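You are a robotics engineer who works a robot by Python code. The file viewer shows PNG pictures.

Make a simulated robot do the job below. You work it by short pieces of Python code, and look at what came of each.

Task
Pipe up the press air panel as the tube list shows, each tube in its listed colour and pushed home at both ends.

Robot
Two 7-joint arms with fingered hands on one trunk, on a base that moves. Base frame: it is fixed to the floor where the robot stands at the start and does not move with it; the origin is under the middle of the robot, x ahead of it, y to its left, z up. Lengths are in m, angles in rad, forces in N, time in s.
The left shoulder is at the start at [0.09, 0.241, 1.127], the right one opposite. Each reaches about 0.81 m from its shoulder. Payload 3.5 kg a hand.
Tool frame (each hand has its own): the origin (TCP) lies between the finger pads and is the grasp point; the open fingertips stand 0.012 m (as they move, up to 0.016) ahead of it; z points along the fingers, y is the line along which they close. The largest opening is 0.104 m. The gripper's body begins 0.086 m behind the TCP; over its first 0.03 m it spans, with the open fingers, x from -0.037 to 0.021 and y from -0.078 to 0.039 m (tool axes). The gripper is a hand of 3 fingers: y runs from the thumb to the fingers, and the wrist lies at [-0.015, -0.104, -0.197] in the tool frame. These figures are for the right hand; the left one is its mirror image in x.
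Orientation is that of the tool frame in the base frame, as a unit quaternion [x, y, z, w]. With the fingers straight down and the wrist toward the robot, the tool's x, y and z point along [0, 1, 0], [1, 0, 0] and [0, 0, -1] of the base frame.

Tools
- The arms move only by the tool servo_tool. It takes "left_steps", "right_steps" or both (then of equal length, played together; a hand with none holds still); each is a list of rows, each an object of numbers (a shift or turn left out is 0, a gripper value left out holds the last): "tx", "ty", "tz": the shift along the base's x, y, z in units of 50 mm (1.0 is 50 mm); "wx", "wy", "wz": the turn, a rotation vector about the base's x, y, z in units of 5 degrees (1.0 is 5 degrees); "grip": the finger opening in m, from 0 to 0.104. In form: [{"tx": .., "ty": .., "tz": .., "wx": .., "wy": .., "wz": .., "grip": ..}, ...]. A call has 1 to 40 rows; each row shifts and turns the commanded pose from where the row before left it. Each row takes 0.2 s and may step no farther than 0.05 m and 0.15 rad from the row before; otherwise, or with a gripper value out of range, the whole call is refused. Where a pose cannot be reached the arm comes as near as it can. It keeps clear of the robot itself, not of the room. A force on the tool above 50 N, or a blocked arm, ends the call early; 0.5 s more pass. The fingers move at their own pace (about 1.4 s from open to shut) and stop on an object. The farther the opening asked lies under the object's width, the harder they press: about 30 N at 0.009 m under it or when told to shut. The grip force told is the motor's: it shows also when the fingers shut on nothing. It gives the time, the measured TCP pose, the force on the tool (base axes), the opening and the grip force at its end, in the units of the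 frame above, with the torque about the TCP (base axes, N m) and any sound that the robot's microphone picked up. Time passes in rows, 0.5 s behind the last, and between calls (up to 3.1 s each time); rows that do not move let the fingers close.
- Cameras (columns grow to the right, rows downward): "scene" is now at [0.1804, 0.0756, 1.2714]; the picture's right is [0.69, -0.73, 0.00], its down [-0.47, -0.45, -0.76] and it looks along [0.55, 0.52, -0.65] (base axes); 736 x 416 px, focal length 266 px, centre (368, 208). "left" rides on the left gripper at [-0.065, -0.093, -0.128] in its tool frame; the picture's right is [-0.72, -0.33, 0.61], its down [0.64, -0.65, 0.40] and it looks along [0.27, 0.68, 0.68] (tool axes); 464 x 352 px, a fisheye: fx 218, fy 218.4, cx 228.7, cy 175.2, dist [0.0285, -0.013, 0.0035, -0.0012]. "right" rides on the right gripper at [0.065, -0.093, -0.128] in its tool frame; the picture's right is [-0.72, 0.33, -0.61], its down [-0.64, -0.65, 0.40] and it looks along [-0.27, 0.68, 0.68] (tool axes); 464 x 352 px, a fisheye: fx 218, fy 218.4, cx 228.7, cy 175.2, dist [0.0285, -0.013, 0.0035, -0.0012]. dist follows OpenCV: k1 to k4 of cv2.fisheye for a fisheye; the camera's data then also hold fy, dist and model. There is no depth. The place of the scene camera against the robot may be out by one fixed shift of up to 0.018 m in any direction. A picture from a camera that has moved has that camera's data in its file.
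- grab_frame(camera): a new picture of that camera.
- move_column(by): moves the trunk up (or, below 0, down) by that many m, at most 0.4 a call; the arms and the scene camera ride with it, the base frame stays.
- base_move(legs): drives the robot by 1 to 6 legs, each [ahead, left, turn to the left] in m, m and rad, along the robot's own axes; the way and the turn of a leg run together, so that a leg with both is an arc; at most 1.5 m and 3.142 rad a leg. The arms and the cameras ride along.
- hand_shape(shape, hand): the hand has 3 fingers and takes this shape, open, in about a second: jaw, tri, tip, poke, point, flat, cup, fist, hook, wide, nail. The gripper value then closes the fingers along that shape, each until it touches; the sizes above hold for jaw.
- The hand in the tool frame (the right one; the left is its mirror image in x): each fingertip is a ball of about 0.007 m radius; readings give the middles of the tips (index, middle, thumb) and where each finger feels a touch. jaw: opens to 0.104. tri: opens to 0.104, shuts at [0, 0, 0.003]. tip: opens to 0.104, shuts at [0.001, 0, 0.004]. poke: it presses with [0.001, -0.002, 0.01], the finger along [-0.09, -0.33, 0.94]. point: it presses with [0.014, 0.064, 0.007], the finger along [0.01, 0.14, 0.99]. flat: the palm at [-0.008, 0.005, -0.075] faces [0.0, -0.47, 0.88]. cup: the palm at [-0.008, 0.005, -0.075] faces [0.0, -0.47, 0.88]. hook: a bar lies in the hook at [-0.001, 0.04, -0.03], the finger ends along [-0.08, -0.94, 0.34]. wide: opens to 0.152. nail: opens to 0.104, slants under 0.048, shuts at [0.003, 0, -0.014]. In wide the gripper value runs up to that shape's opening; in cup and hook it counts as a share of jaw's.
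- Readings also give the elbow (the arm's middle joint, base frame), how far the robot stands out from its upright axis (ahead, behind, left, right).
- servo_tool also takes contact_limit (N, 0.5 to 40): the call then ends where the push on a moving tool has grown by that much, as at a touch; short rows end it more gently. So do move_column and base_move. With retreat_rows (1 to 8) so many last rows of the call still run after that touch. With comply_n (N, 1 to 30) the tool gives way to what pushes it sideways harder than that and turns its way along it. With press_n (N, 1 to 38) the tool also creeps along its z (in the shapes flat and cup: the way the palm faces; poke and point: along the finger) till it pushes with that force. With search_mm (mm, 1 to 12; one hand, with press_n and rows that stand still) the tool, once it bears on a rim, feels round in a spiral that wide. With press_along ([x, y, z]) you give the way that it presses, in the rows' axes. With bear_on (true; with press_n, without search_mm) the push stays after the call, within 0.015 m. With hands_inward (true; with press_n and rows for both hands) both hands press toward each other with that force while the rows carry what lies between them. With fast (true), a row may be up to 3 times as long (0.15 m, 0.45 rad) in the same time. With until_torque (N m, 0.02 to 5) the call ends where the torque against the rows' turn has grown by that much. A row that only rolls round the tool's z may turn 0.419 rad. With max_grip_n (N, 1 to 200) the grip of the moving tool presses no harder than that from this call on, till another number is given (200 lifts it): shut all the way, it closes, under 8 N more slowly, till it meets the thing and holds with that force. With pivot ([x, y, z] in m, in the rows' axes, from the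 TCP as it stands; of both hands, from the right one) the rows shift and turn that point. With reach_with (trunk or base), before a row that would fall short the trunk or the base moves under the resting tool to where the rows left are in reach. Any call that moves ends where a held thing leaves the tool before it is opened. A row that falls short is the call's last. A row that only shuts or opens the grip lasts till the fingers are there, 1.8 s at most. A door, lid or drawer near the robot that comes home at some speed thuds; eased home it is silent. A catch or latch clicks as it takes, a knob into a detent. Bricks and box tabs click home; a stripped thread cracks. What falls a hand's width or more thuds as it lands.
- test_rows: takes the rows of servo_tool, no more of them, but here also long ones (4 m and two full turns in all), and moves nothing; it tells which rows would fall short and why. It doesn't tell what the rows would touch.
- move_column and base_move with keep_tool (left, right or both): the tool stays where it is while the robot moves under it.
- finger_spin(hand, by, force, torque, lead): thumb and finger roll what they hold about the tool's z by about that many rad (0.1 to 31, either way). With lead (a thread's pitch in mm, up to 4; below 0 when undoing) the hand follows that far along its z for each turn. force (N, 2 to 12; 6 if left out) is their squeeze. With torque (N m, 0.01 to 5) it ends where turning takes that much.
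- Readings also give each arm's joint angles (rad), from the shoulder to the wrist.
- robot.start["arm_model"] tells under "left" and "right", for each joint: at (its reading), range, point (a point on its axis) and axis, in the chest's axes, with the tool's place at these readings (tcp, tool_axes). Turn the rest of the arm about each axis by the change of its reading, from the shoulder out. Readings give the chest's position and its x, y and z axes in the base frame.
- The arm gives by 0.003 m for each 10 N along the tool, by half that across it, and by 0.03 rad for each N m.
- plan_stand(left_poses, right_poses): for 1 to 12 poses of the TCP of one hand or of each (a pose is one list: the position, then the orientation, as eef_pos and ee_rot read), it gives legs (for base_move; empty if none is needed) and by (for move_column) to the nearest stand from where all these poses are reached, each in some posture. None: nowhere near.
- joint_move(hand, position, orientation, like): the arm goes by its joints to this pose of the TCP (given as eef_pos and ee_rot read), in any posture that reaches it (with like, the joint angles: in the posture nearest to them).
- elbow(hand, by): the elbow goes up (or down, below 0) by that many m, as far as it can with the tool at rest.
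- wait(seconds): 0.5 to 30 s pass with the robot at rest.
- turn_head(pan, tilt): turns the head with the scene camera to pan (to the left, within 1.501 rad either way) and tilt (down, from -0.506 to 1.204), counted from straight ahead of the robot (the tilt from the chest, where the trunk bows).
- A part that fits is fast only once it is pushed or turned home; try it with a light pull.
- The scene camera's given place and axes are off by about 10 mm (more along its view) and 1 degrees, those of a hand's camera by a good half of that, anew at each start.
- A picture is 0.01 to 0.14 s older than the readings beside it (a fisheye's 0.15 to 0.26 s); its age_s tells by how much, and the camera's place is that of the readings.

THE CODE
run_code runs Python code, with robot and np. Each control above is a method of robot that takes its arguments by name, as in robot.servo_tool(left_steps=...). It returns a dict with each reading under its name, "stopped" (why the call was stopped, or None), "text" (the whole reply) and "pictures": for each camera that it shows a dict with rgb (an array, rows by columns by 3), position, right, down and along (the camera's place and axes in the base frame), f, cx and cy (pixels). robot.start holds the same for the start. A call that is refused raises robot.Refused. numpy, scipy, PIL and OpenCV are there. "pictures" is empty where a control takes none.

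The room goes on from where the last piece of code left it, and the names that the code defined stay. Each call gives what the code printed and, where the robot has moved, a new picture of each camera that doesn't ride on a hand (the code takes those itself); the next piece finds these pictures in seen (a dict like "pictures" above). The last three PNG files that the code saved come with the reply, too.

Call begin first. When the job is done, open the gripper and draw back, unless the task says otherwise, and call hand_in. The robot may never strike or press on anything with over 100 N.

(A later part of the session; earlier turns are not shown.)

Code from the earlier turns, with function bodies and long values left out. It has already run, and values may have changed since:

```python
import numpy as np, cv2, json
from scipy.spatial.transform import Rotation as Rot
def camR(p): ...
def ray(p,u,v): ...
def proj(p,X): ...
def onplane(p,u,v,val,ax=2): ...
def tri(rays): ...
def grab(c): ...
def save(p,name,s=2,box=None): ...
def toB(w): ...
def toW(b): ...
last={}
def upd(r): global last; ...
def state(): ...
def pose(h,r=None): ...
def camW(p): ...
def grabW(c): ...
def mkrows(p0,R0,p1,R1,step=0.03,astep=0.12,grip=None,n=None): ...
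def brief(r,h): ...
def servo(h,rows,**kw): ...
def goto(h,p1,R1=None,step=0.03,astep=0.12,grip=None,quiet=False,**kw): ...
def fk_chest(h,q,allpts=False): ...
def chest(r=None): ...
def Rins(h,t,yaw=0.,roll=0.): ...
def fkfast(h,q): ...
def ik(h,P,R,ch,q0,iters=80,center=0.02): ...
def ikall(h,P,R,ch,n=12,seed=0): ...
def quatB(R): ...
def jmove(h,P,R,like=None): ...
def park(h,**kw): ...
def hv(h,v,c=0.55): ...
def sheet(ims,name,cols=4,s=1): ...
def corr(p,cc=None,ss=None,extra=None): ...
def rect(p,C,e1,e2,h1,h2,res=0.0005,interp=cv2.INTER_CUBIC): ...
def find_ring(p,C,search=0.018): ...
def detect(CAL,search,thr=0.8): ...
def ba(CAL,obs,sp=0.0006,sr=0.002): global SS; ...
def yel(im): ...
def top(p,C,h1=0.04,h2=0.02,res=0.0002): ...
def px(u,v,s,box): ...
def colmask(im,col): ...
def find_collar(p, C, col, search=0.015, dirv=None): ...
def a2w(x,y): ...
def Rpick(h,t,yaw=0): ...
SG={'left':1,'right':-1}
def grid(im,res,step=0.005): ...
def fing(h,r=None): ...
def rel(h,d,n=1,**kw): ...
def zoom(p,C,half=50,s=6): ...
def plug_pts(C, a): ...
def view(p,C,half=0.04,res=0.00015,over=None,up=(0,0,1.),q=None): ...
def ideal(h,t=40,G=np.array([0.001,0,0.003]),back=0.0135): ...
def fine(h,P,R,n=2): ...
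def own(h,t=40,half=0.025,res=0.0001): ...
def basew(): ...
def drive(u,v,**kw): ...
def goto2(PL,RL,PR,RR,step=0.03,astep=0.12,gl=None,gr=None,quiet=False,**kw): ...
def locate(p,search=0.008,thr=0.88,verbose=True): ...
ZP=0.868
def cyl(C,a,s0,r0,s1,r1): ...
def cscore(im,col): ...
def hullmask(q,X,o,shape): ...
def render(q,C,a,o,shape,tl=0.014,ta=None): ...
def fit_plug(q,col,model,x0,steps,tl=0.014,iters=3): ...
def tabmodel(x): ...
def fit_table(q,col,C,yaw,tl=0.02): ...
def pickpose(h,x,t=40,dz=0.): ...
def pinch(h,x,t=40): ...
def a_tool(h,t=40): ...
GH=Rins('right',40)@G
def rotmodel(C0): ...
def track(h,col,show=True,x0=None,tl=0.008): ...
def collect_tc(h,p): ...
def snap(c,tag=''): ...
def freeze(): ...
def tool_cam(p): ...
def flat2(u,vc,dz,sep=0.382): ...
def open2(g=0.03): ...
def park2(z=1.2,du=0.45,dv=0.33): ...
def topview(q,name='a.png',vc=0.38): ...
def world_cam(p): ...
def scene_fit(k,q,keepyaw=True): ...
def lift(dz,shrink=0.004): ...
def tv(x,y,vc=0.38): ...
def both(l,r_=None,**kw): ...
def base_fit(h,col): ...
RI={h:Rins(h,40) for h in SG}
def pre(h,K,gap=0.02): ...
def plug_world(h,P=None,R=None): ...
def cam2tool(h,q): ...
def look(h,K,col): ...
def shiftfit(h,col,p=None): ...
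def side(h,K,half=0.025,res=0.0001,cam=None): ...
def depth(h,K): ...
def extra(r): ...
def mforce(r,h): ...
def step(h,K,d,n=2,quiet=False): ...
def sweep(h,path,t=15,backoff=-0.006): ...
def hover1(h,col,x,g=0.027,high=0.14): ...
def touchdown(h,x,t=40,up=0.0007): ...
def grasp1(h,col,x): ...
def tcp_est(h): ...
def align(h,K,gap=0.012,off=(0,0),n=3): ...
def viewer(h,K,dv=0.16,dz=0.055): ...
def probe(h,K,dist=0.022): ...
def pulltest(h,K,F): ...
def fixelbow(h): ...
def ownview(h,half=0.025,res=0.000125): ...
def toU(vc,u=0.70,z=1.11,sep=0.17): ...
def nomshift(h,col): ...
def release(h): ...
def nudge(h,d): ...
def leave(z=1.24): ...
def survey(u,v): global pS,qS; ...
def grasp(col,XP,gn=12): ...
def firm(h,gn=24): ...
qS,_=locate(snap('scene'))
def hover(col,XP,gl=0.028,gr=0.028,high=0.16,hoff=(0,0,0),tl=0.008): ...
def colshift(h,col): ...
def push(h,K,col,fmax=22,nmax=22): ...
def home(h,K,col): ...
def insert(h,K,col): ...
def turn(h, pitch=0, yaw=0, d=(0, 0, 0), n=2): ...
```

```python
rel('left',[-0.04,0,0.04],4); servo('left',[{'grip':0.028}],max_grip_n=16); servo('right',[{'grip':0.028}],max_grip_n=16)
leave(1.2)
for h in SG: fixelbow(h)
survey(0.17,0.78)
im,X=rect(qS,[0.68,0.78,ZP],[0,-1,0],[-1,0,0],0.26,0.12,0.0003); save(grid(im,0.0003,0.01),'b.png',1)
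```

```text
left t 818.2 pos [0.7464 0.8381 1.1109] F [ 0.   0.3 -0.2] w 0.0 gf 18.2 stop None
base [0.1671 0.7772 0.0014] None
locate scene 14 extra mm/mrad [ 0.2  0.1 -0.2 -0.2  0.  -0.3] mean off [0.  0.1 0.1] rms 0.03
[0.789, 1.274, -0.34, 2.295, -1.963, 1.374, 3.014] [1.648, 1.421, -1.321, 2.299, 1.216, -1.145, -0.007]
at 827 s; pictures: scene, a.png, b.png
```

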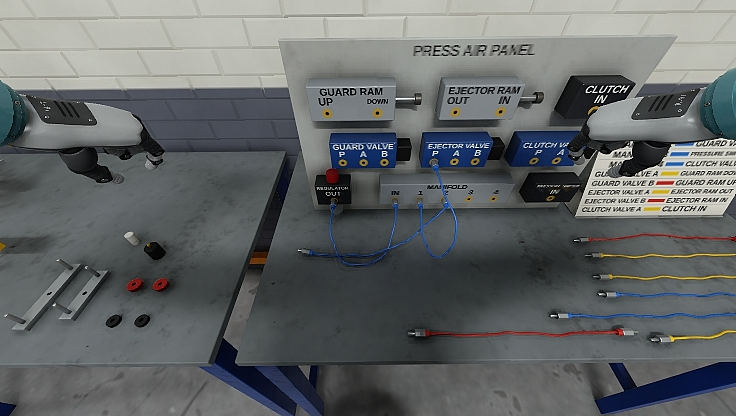

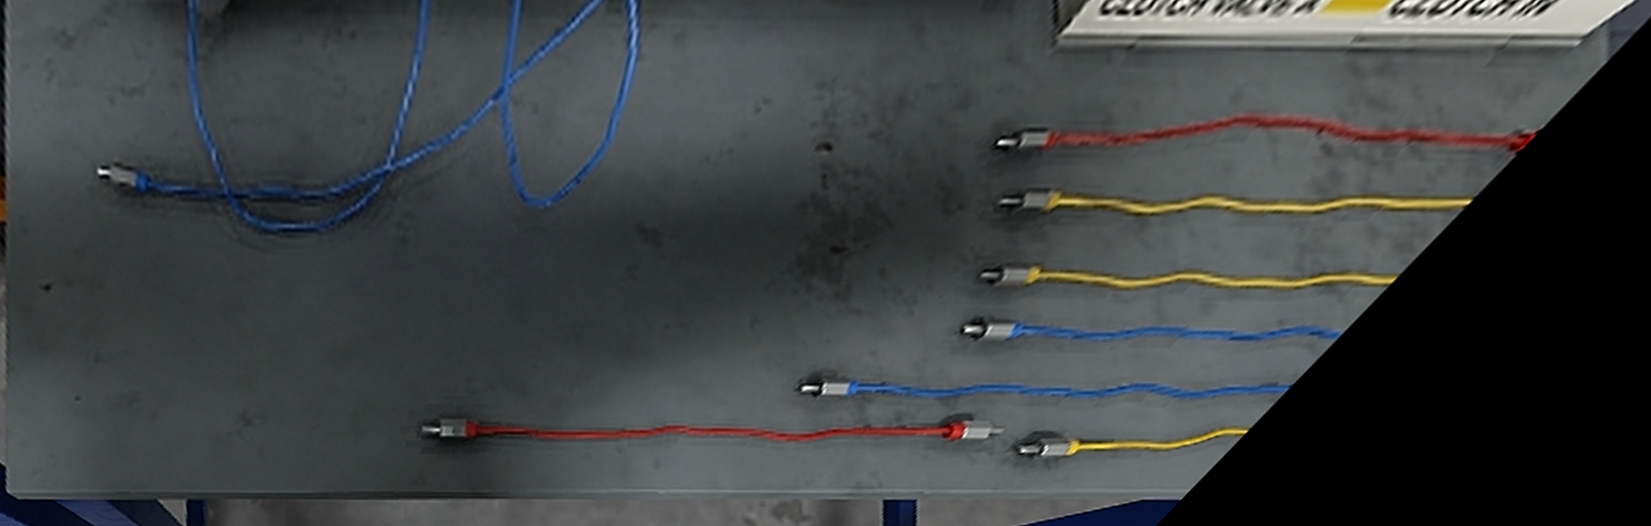

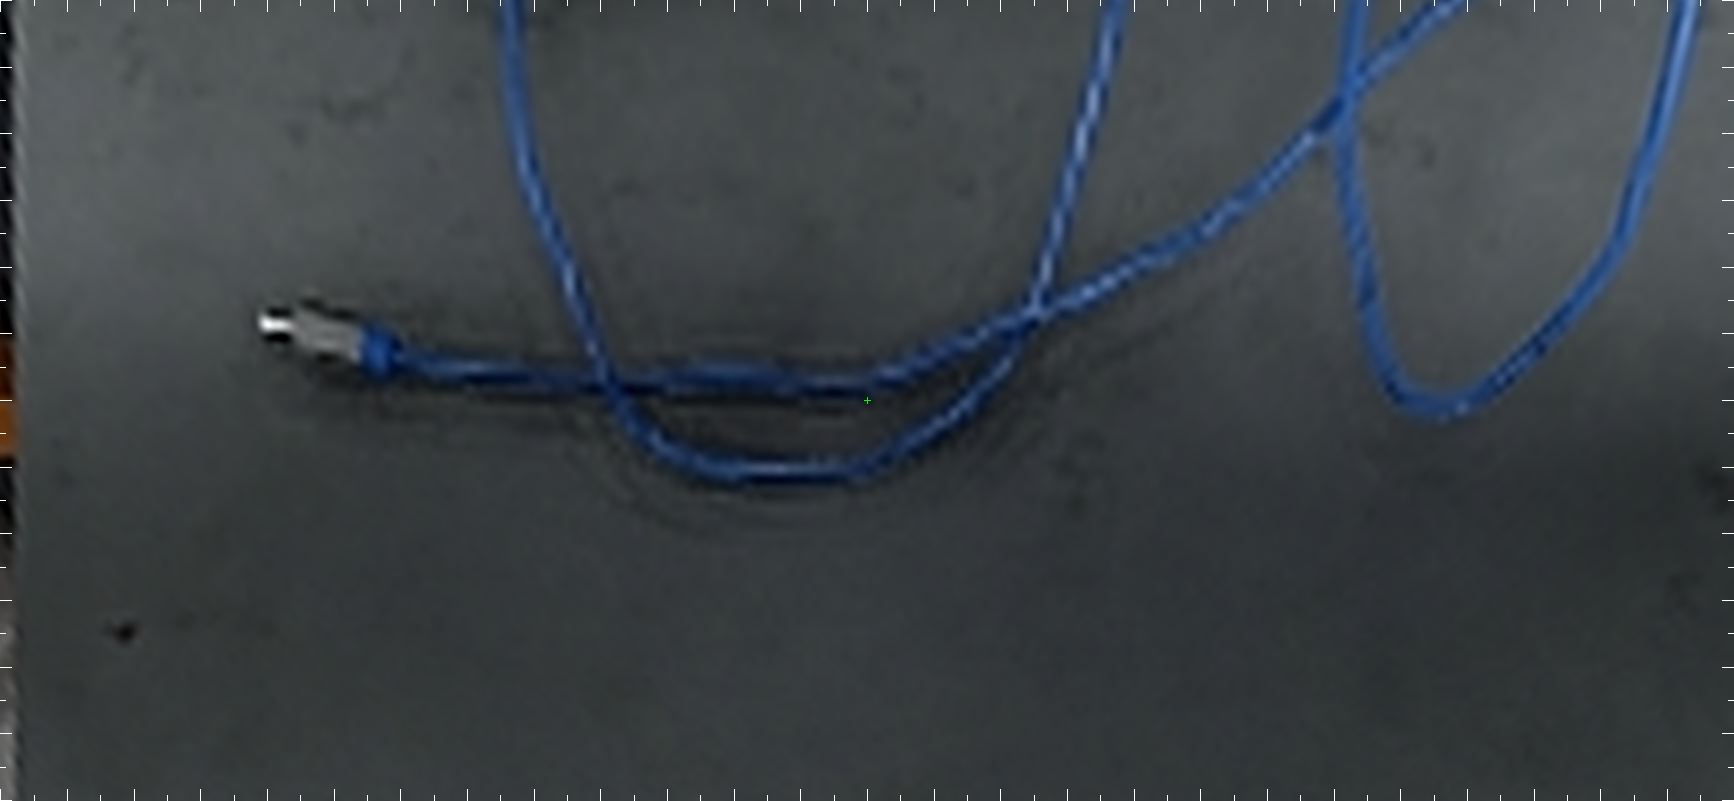

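```python
drive(0.05,0.76)
b=basew()
r=jmove('left',[b[0]+0.46,b[1]+0.28,1.22],Rins('left',30,45),[1.65,1.2,-1.25,2.2,1.2,-1.25,0.05])
drive(0.16,0.70)
goto('right',[0.66,0.45,1.10],Rins('right',35,-10),quiet=True); goto('right',[0.70,0.50,1.03],Rins('right',35,-10),quiet=True)
goto('left',[0.66,0.93,1.10],Rins('left',35,20),quiet=True); goto('left',[0.69,0.92,1.03],Rins('left',35,20),quiet=True); state()
pR=snap('right');pL=snap('left');pS=snap('scene')
save(pR,'a.png',3,(40,0,340,260)); save(pL,'b.png',3,(150,0,450,300)); save(pS,'c.png',5,(290,140,510,300))
```

```text
base [0.0521 0.7582 0.0004] None
left t 833.9 pos [0.512  1.0383 1.2202] F [-0.5 -0.8  0.5] w 0.0281 gf 0.0 stop None
[1.595, 1.201, -1.18, 2.25, 1.185, -1.319, 0.098]
base [0.1624 0.6992 0.0014] None
at 843 s; pictures: scene, a.png, b.png, c.png
```

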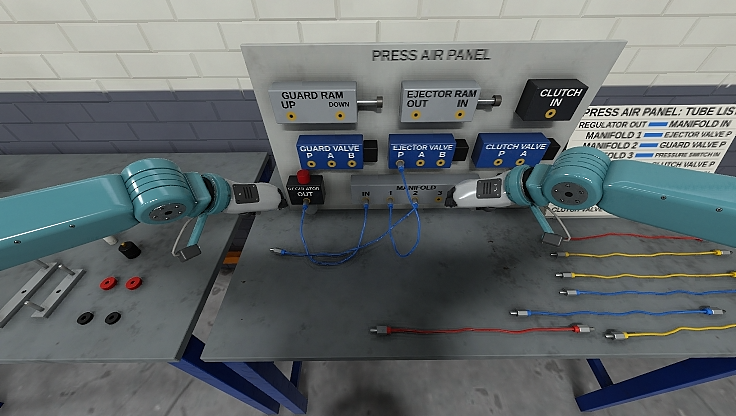

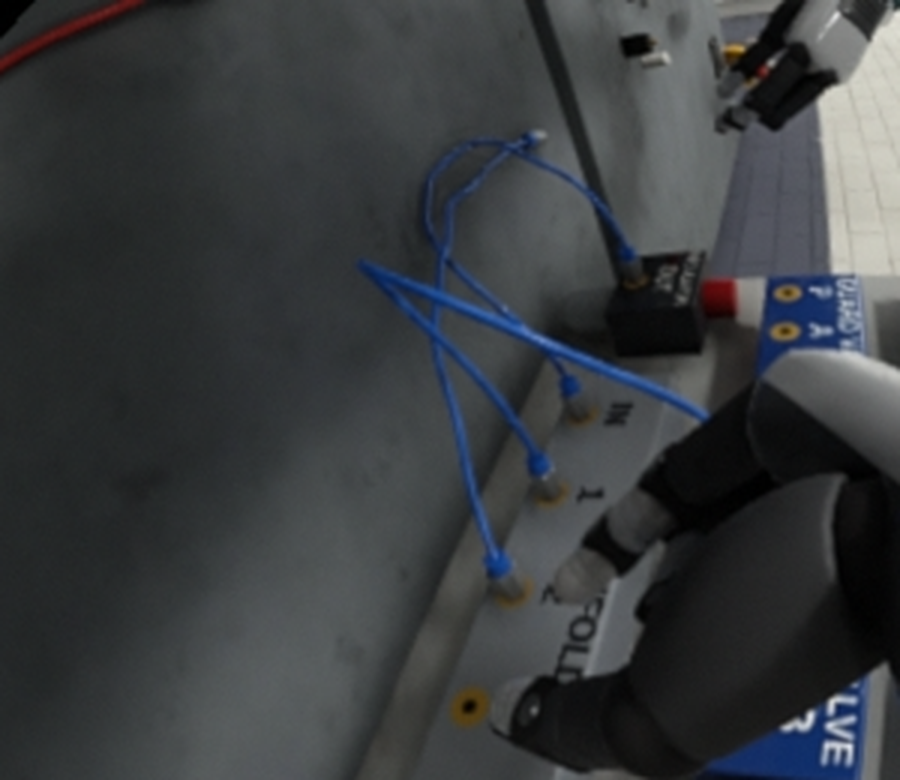

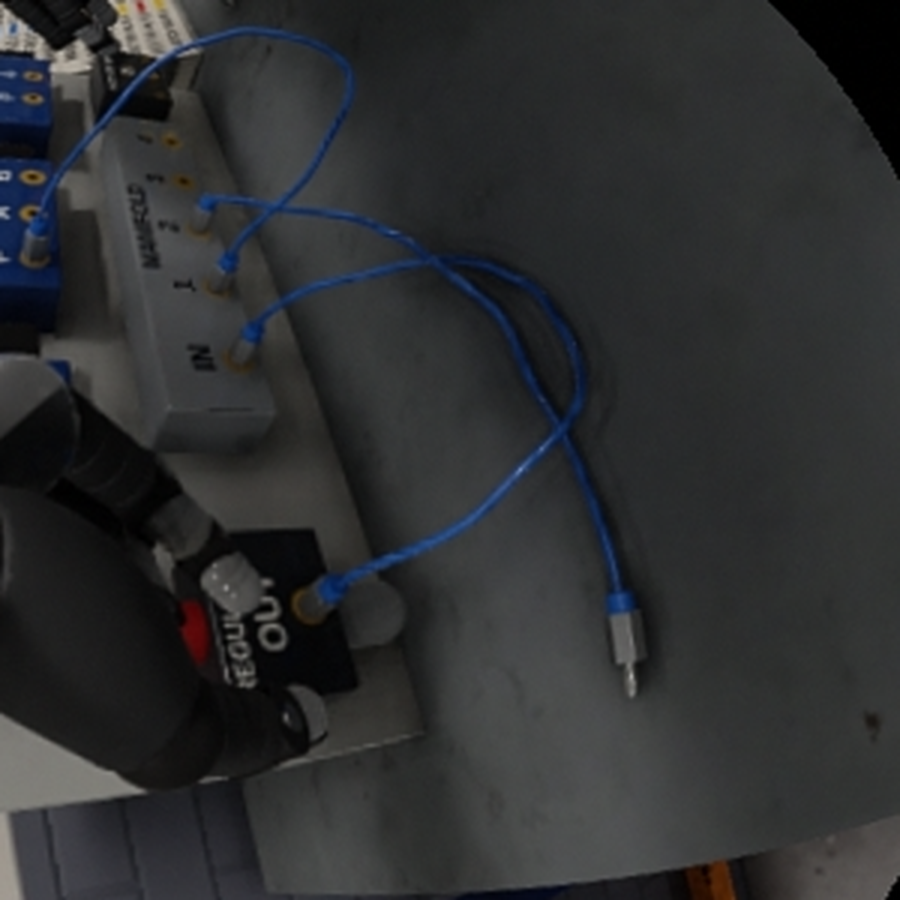

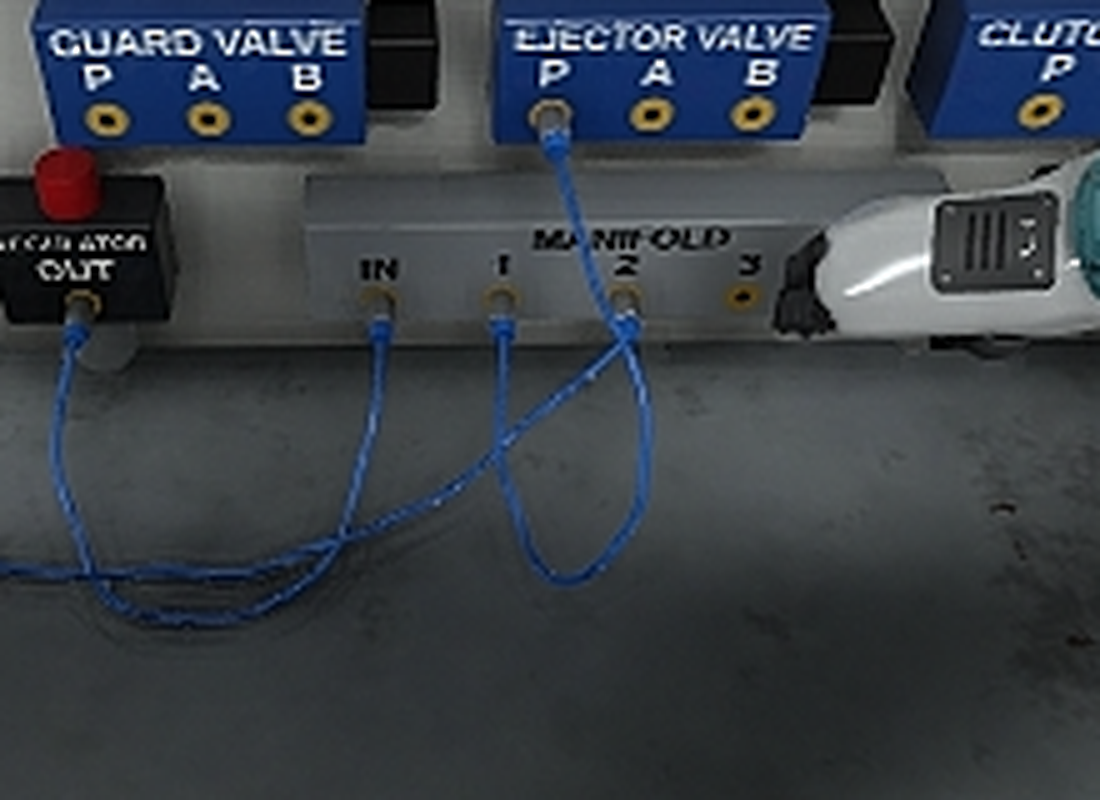

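```python
qL,qR,qS2=world_cam(pL),world_cam(pR),corr(pS)
fL=lambda u,v:ray(qL,*px(u,v,3,(150,0))); fR=lambda u,v:ray(qR,*px(u,v,3,(40,0))); fS=lambda u,v:ray(qS2,*px(u,v,5,(290,140)))
print('right crossing',tri([fL(435,260),fR(443,255),fS(345,538)]))
print('left crossing',tri([fL(563,428),fR(513,148),fS(93,574)]))
print('loop2 crossing',tri([fL(275,208),fR(435,333),fS(500,448)]))
def curve3d(ptsA,fA,ptsB,fB):
    B=np.array(ptsB,float); Bd=np.vstack([np.linspace(a,b,40) for a,b in zip(B[:-1],B[1:])]); rb=[fB(*b) for b in Bd]
    for a in ptsA:
        res=[tri([fA(*a),r]) for r in rb]; k=int(np.argmin([r[1][0] for r in res])); print('  ',a,res[k][0],round(res[k][1][0],4))
print('loop1 REG branch'); curve3d([(400,562),(470,520),(520,472),(563,428),(580,385),(565,330)],fL,[(75,345),(58,420),(60,480),(80,545),(105,598),(150,618),(220,620),(280,597),(325,565)],fS)
print('loop1 IN branch'); curve3d([(300,295),(370,272),(435,260),(490,266),(535,290)],fL,[(380,340),(375,410),(360,480),(345,538),(320,570),(270,602),(220,620)],fS)
ims=[view(pL,tri([fL(435,260),fS(345,538)])[0],0.025,0.0001,q=qL)[0],view(pL,tri([fL(563,428),fS(93,574)])[0],0.025,0.0001,q=qL)[0]]
sheet(ims,'a.png',2,1.4)
```

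```text
right crossing (array([0.6961, 0.7315, 0.8804]), [0.0027858798911793267, 0.0018634552678800547, 0.002247547550197669])
left crossing (array([0.6753, 0.8557, 0.8853]), [0.0018000391103968239, 0.0034707049795773704, 0.0018636259993463182])
loop2 crossing (array([0.7167, 0.6545, 0.9252]), [0.017862962980224762, 0.019345515433382556, 0.003976237025923169])
loop1 REG branch
   (400, 562) [0.7506 0.8754 0.9271] 0.0
   (470, 520) [0.717  0.8737 0.9118] 0.0
   (520, 472) [0.6935 0.8649 0.8978] 0.0002
   (563, 428) [0.7785 0.7711 0.714 ] 0.0
   (580, 385) [0.6627 0.8414 0.8739] 0.0
   (565, 330) [0.6601 0.8112 0.8644] 0.0
loop1 IN branch
   (300, 295) [0.7497 0.7131 0.9282] 0.0002
   (370, 272) [0.7193 0.7214 0.9016] 0.0001
   (435, 260) [0.695  0.7322 0.878 ] 0.0001
   (490, 266) [0.6733 0.7577 0.8698] 0.0
   (535, 290) [0.662  0.7846 0.8651] 0.0001
at 843 s; pictures: a.png
```

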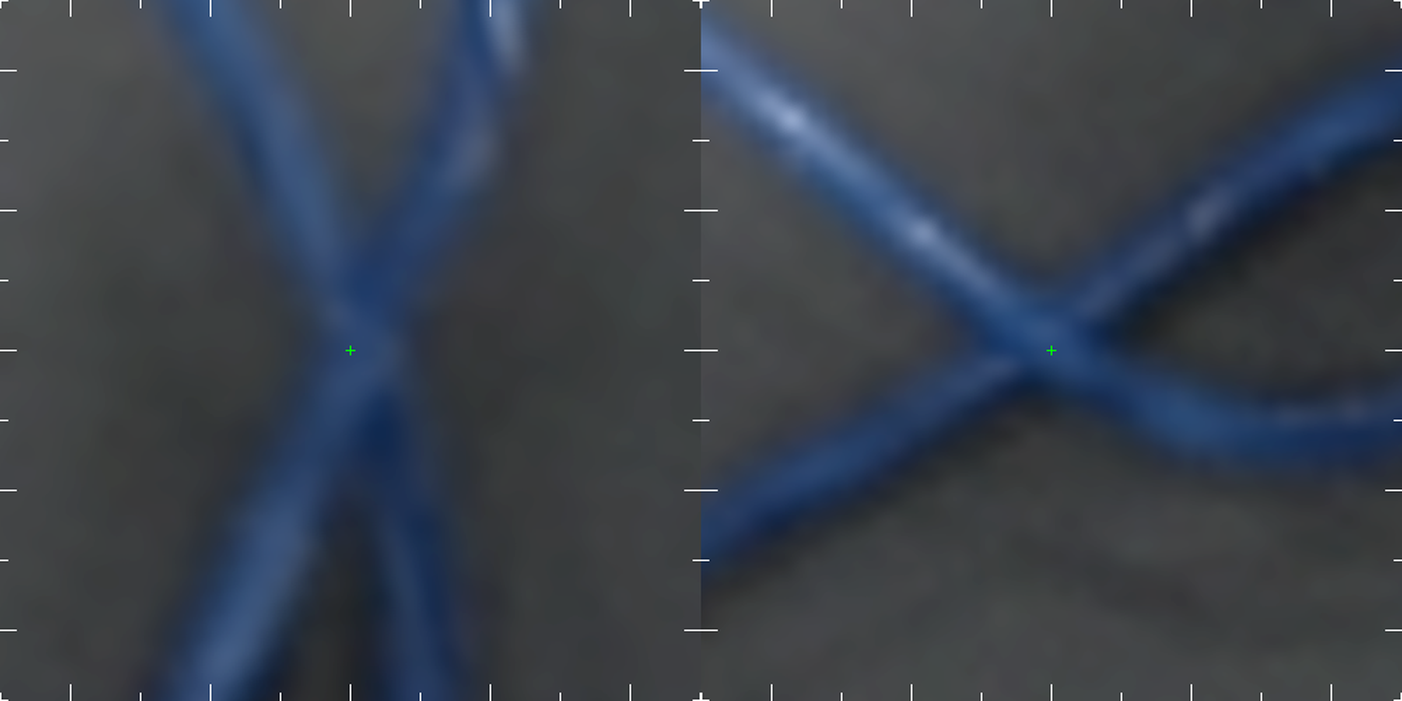

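```python
t3S=[(625,345),(560,395),(500,448),(450,490),(400,515),(345,538),(290,560),(240,573),(150,572)]
print('left');curve3d([(240,203),(310,212),(350,217),(385,232),(410,244),(470,285),(505,325)],fL,t3S,fS)
print('right');curve3d([(480,510),(462,450),(448,395),(437,350),(438,300)],fR,t3S,fS)
```

```text
left
   (240, 203) [0.7683 0.5991 0.9298] 0.0001
   (310, 212) [0.7351 0.6481 0.9071] 0.0
   (350, 217) [0.7172 0.6733 0.8968] 0.0001
   (385, 232) [0.7059 0.6992 0.8897] 0.0
   (410, 244) [0.6967 0.72   0.8877] 0.0
   (470, 285) [0.6841 0.7626 0.8781] 0.0
   (505, 325) [0.6805 0.7922 0.8748] 0.0
right
   (480, 510) [0.7655 0.5973 0.9356] 0.0
   (462, 450) [0.7514 0.6237 0.9203] 0.0
   (448, 395) [0.7348 0.6474 0.9086] 0.0001
   (437, 350) [0.7208 0.6686 0.8983] 0.0
   (438, 300) [0.7059 0.6953 0.8929] 0.0001
at 843 s; pictures: none, as the robot has not moved
```

```python
goto('left',[0.64,0.98,1.12],Rins('left',35,20),quiet=True)
h='right'; Re=Rins(h,0,-82,12)
goto(h,[0.62,0.50,1.12],Rins(h,25,-30),quiet=True); goto(h,[0.62,0.685,1.10],Re,quiet=True)
goto(h,[0.68,0.688,0.99],Re,step=0.015,quiet=True); goto(h,[0.708,0.686,0.925],Re,step=0.01); print(last['right_joint angles'])
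goto(h,[0.710,0.686,0.880],Re,step=0.005,contact_limit=3); fing(h)
r=servo(h,[{'grip':0.0},{},{},{},{},{}],max_grip_n=4); fing(h); state()
save(snap('right'),'a.png',3,(100,80,400,330)); save(snap('left'),'b.png',4,(200,0,420,200))
```

```text
right t 851.8 pos [0.7082 0.6861 0.9248] F [-0.3 -0.7  0. ] w 0.0273 gf 0.0 stop None
[1.033, 0.29, -1.497, 1.478, 0.176, -1.096, 1.346]
right t 854.0 pos [0.7106 0.6872 0.8811] F [-0.3  0.6  0.1] w 0.0273 gf 0.0 stop None
  tips [[0.0015, 0.0207, 0.0036], [-0.0087, -0.0034, -0.0467], [0.0005, -0.0212, 0.0018]] touch None w 0.0273 gf 0.0
  tips [[0.0016, 0.005, 0.0041], [-0.0088, -0.0032, -0.0542], [-0.0006, -0.0061, 0.0019]] touch None w 0.0 gf 4.7
at 857 s; pictures: scene, a.png, b.png
```

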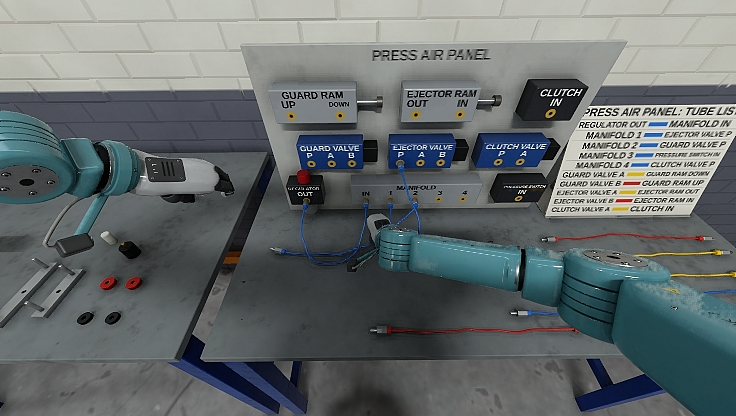

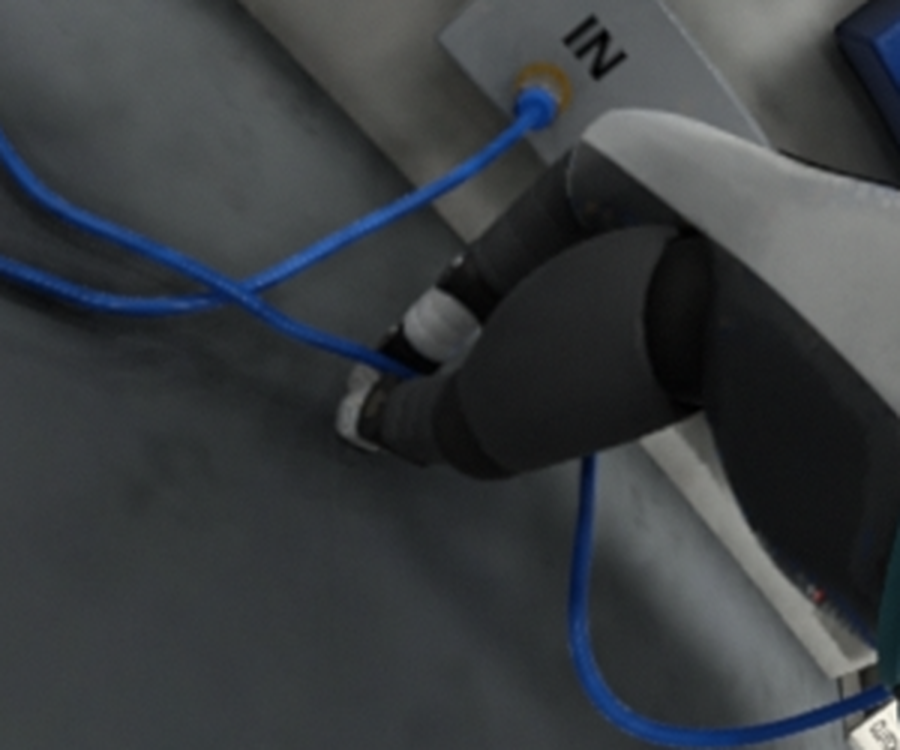

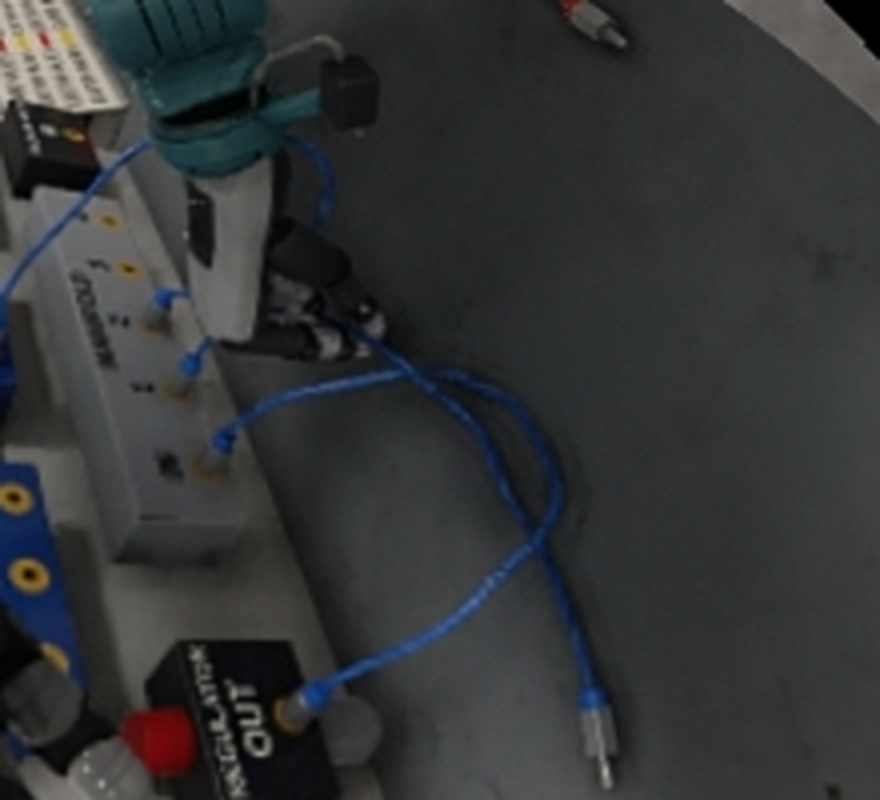

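```python
ims=[]
for P in([0.66,0.688,0.895],[0.61,0.68,0.92],[0.565,0.665,0.94]):
    r=goto(h,P,Re,step=0.005,contact_limit=3); ims.append(snap('left')['rgb'][0:220,220:464])
    if r['stopped']: break
sheet(ims,'a.png',3,2.5); save(snap('right'),'b.png',2)
```

```text
right t 859.5 pos [0.66   0.6862 0.8951] F [ 0.4 -1.1  0.6] w 0.0 gf 3.6 stop None
right t 862.5 pos [0.6103 0.6803 0.9194] F [ 1.2 -1.6 -0.5] w 0.0 gf 4.2 stop None
right t 865.3 pos [0.5715 0.6661 0.9385] F [ 1.7 -1.6  0.3] w 0.0 gf 3.9 stop stopped in row 11 (right hand): the force on the tool changed by as much as was asked; the commanded pose now lies on the row's line, as far along as the tool got
  !! err 0.0067 0.6
at 865 s; pictures: scene, a.png, b.png
```

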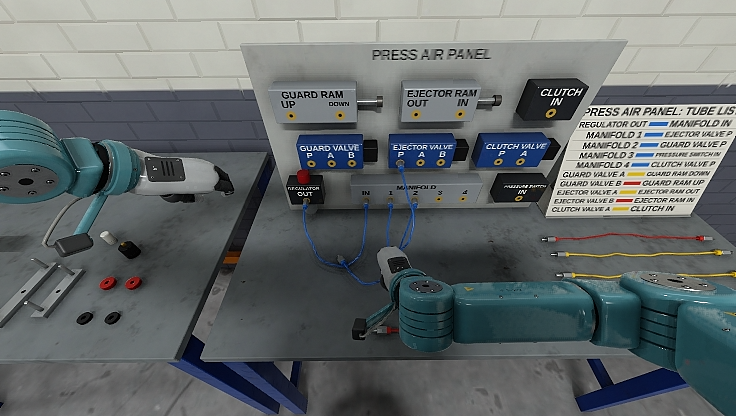

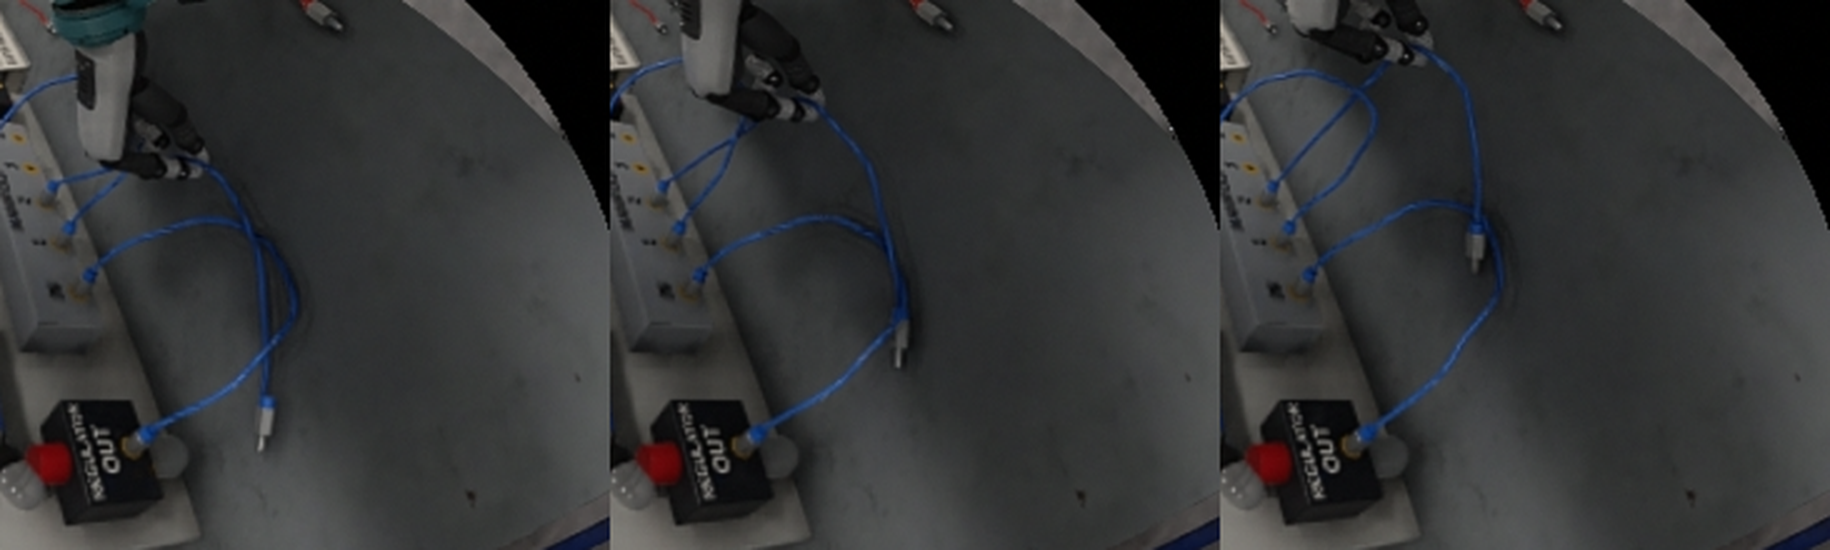

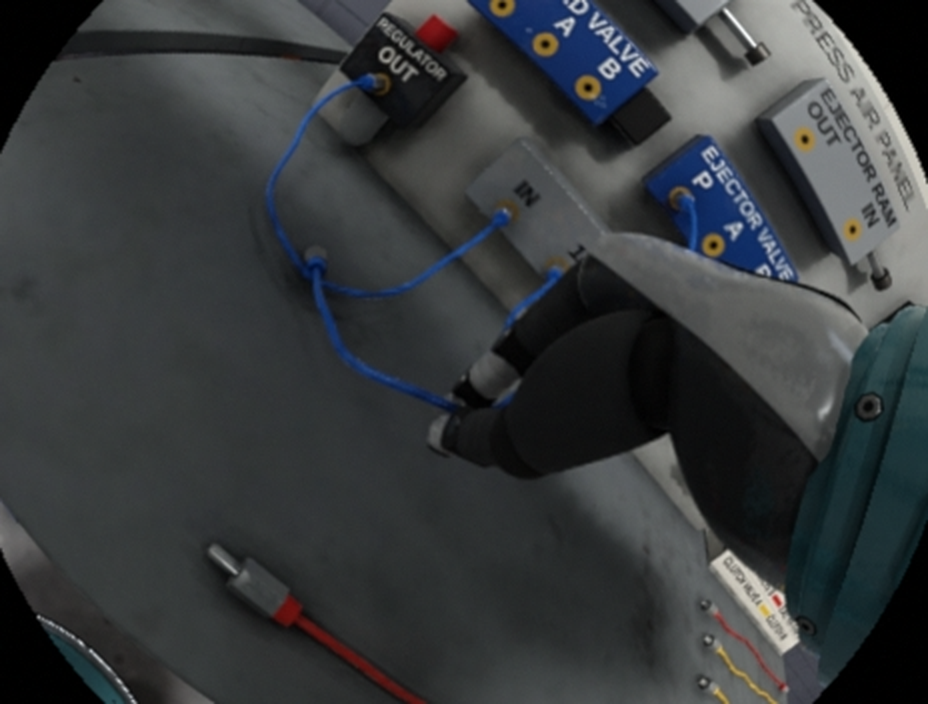

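```python
ims=[]
goto(h,[0.585,0.675,1.0],Rins(h,0,-72,12),step=0.006,quiet=True); ims.append(snap('scene')['rgb'][180:330,250:450])
goto(h,[0.58,0.66,1.01],Rins(h,0,-55,12),step=0.006,astep=0.04); state(); ims.append(snap('scene')['rgb'][180:330,250:450]); ims.append(snap('left')['rgb'][0:220,220:464])
sheet(ims,'a.png',3,2.5); save(snap('right'),'b.png',2)
```

```text
right t 869.9 pos [0.5806 0.6611 1.0118] F [ 3.7 -1.7 -0.9] w 0.0 gf 3.7 stop None
at 870 s; pictures: scene, a.png, b.png
```

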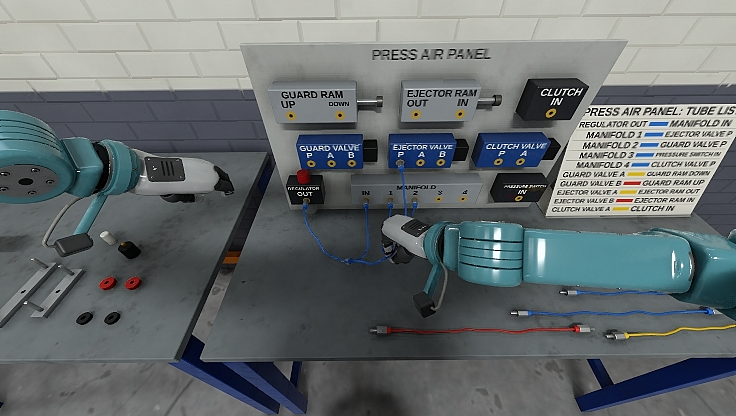

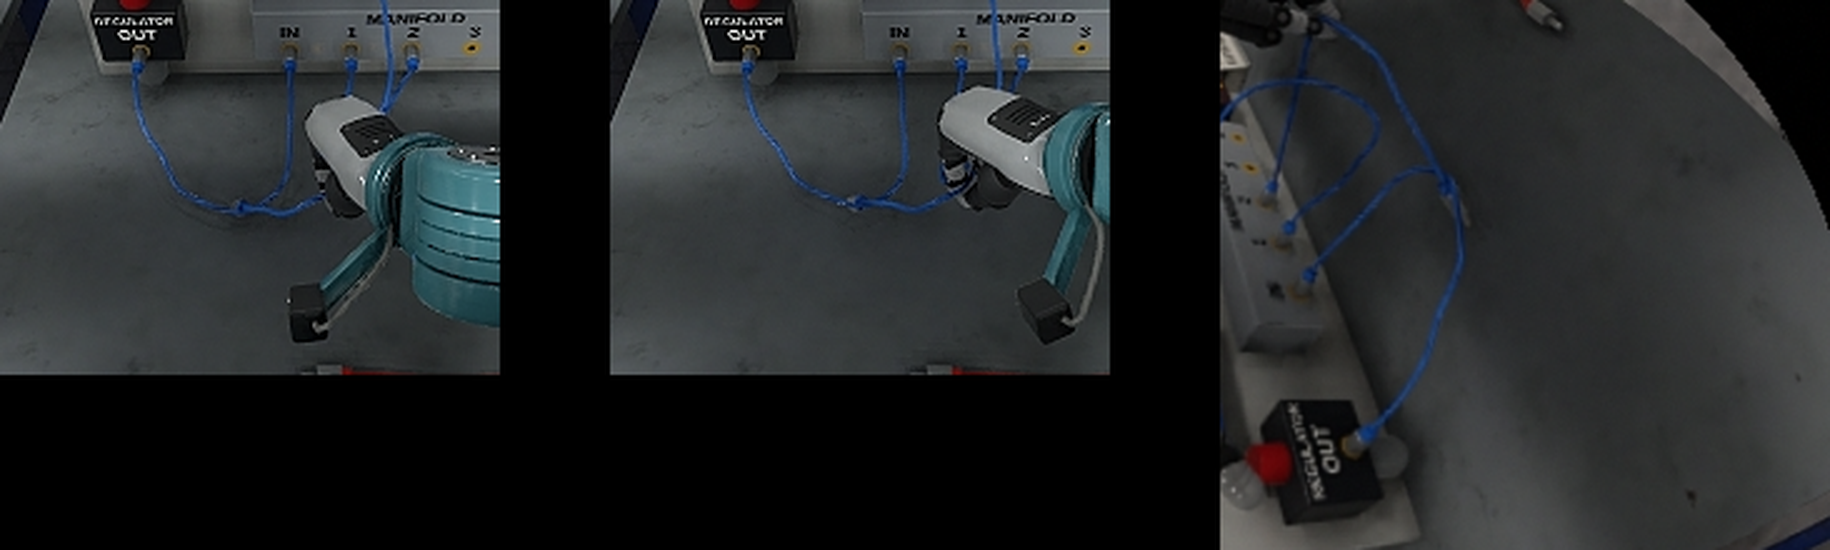

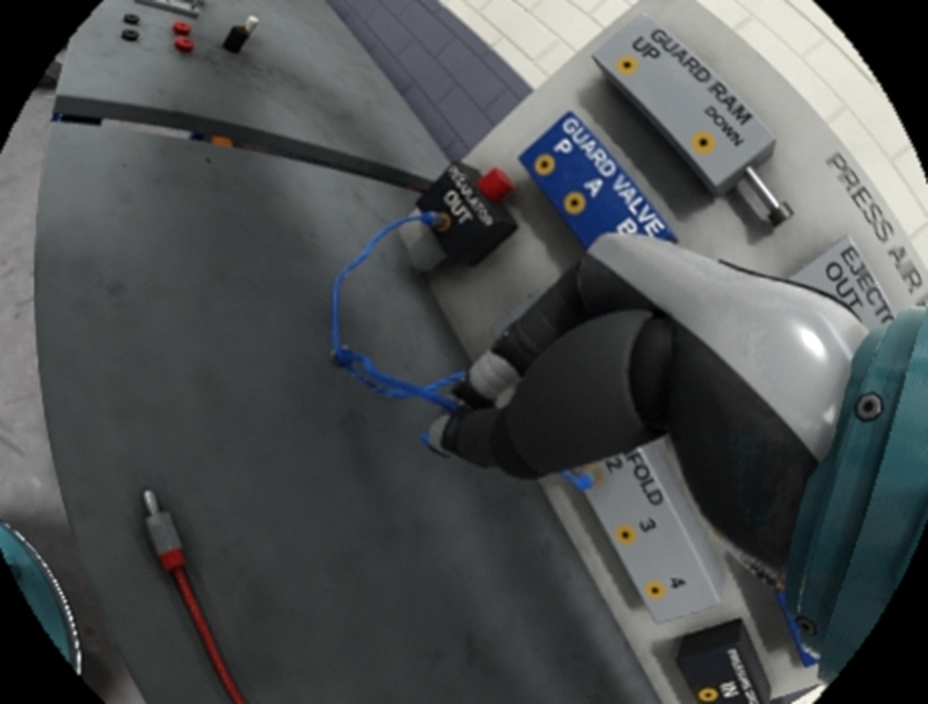

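```python
ims=[]
goto(h,[0.64,0.70,1.06],Rins(h,0,-55,12),step=0.006,quiet=True); ims.append(snap('left')['rgb'][0:220,200:444])
goto(h,[0.66,0.70,1.10],Rins(h,0,-55,12),step=0.006); upd(robot.wait(seconds=2)); ims.append(snap('left')['rgb'][0:220,200:444]); ims.append(snap('right')['rgb'][80:300,80:324])
sheet(ims,'a.png',3,2.5)
```

```text
right t 875.9 pos [0.6622 0.6989 1.0977] F [ 3.5 -3.5 -5. ] w 0.0 gf 3.7 stop None
  !! err 0.0033 0.2
at 878 s; pictures: scene, a.png
```

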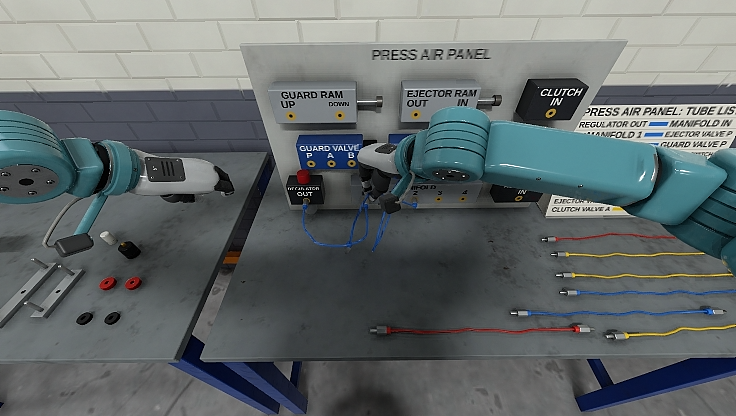

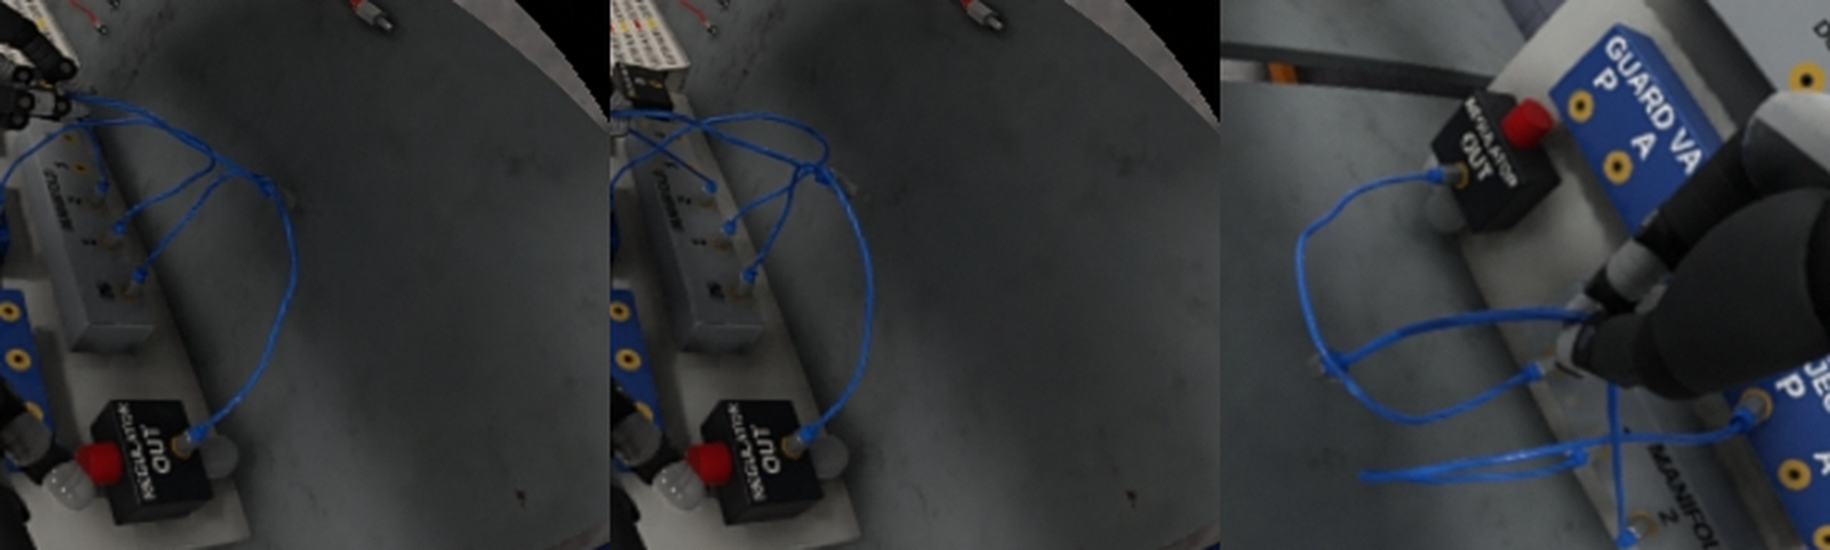

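```python
ims=[]
goto(h,[0.715,0.705,1.10],Rins(h,0,-62,15),step=0.006); upd(robot.wait(seconds=2)); ims.append(snap('left')['rgb'][0:220,200:444]); ims.append(snap('right')['rgb'][80:300,80:324]); ims.append(snap('scene')['rgb'][110:330,250:494])
sheet(ims,'a.png',3,2.5)
```

```text
right t 880.3 pos [0.7123 0.7076 1.1037] F [-0.9 -0.7 -0.5] w 0.0 gf 4.2 stop None
  !! err 0.0053 0.5
at 883 s; pictures: scene, a.png
```

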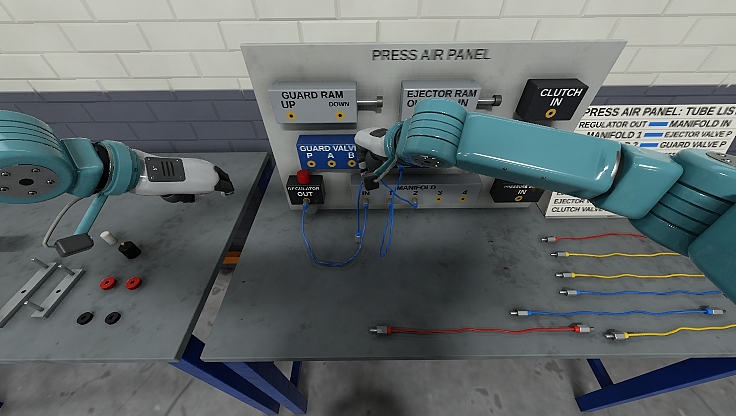

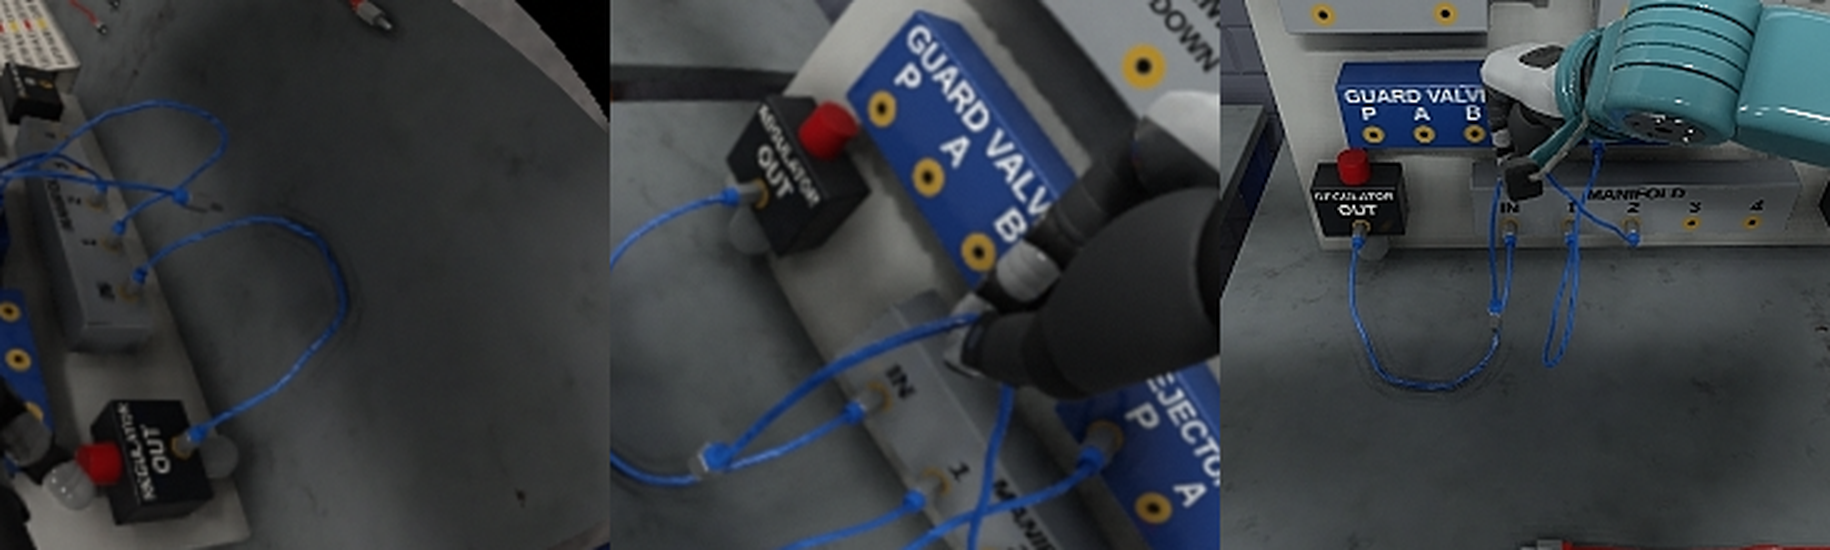

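```python
goto(h,[0.642,0.685,1.082],Rins(h,0,-62,15),step=0.005)
Ra=Rins('left',-50,90)
goto('left',[0.60,0.90,1.03],Rins('left',0,60),quiet=True); goto('left',[0.61,0.80,0.97],Ra,step=0.015); print(last['left_joint angles']); upd(robot.wait(seconds=3))
pR=snap('right');pL=snap('left');pS=snap('scene')
save(pL,'a.png',3); save(pS,'b.png',6,(300,190,450,320))
```

```text
right t 889.4 pos [0.6426 0.6838 1.081 ] F [-1.4  0.1 -0.8] w 0.0 gf 4.1 stop None
left t 893.8 pos [0.6101 0.8001 0.9705] F [0.4 0.  0.6] w 0.0281 gf 0.1 stop None
[0.599, 0.897, -1.077, 1.908, 0.672, -0.4, 1.368]
at 897 s; pictures: scene, a.png, b.png
```

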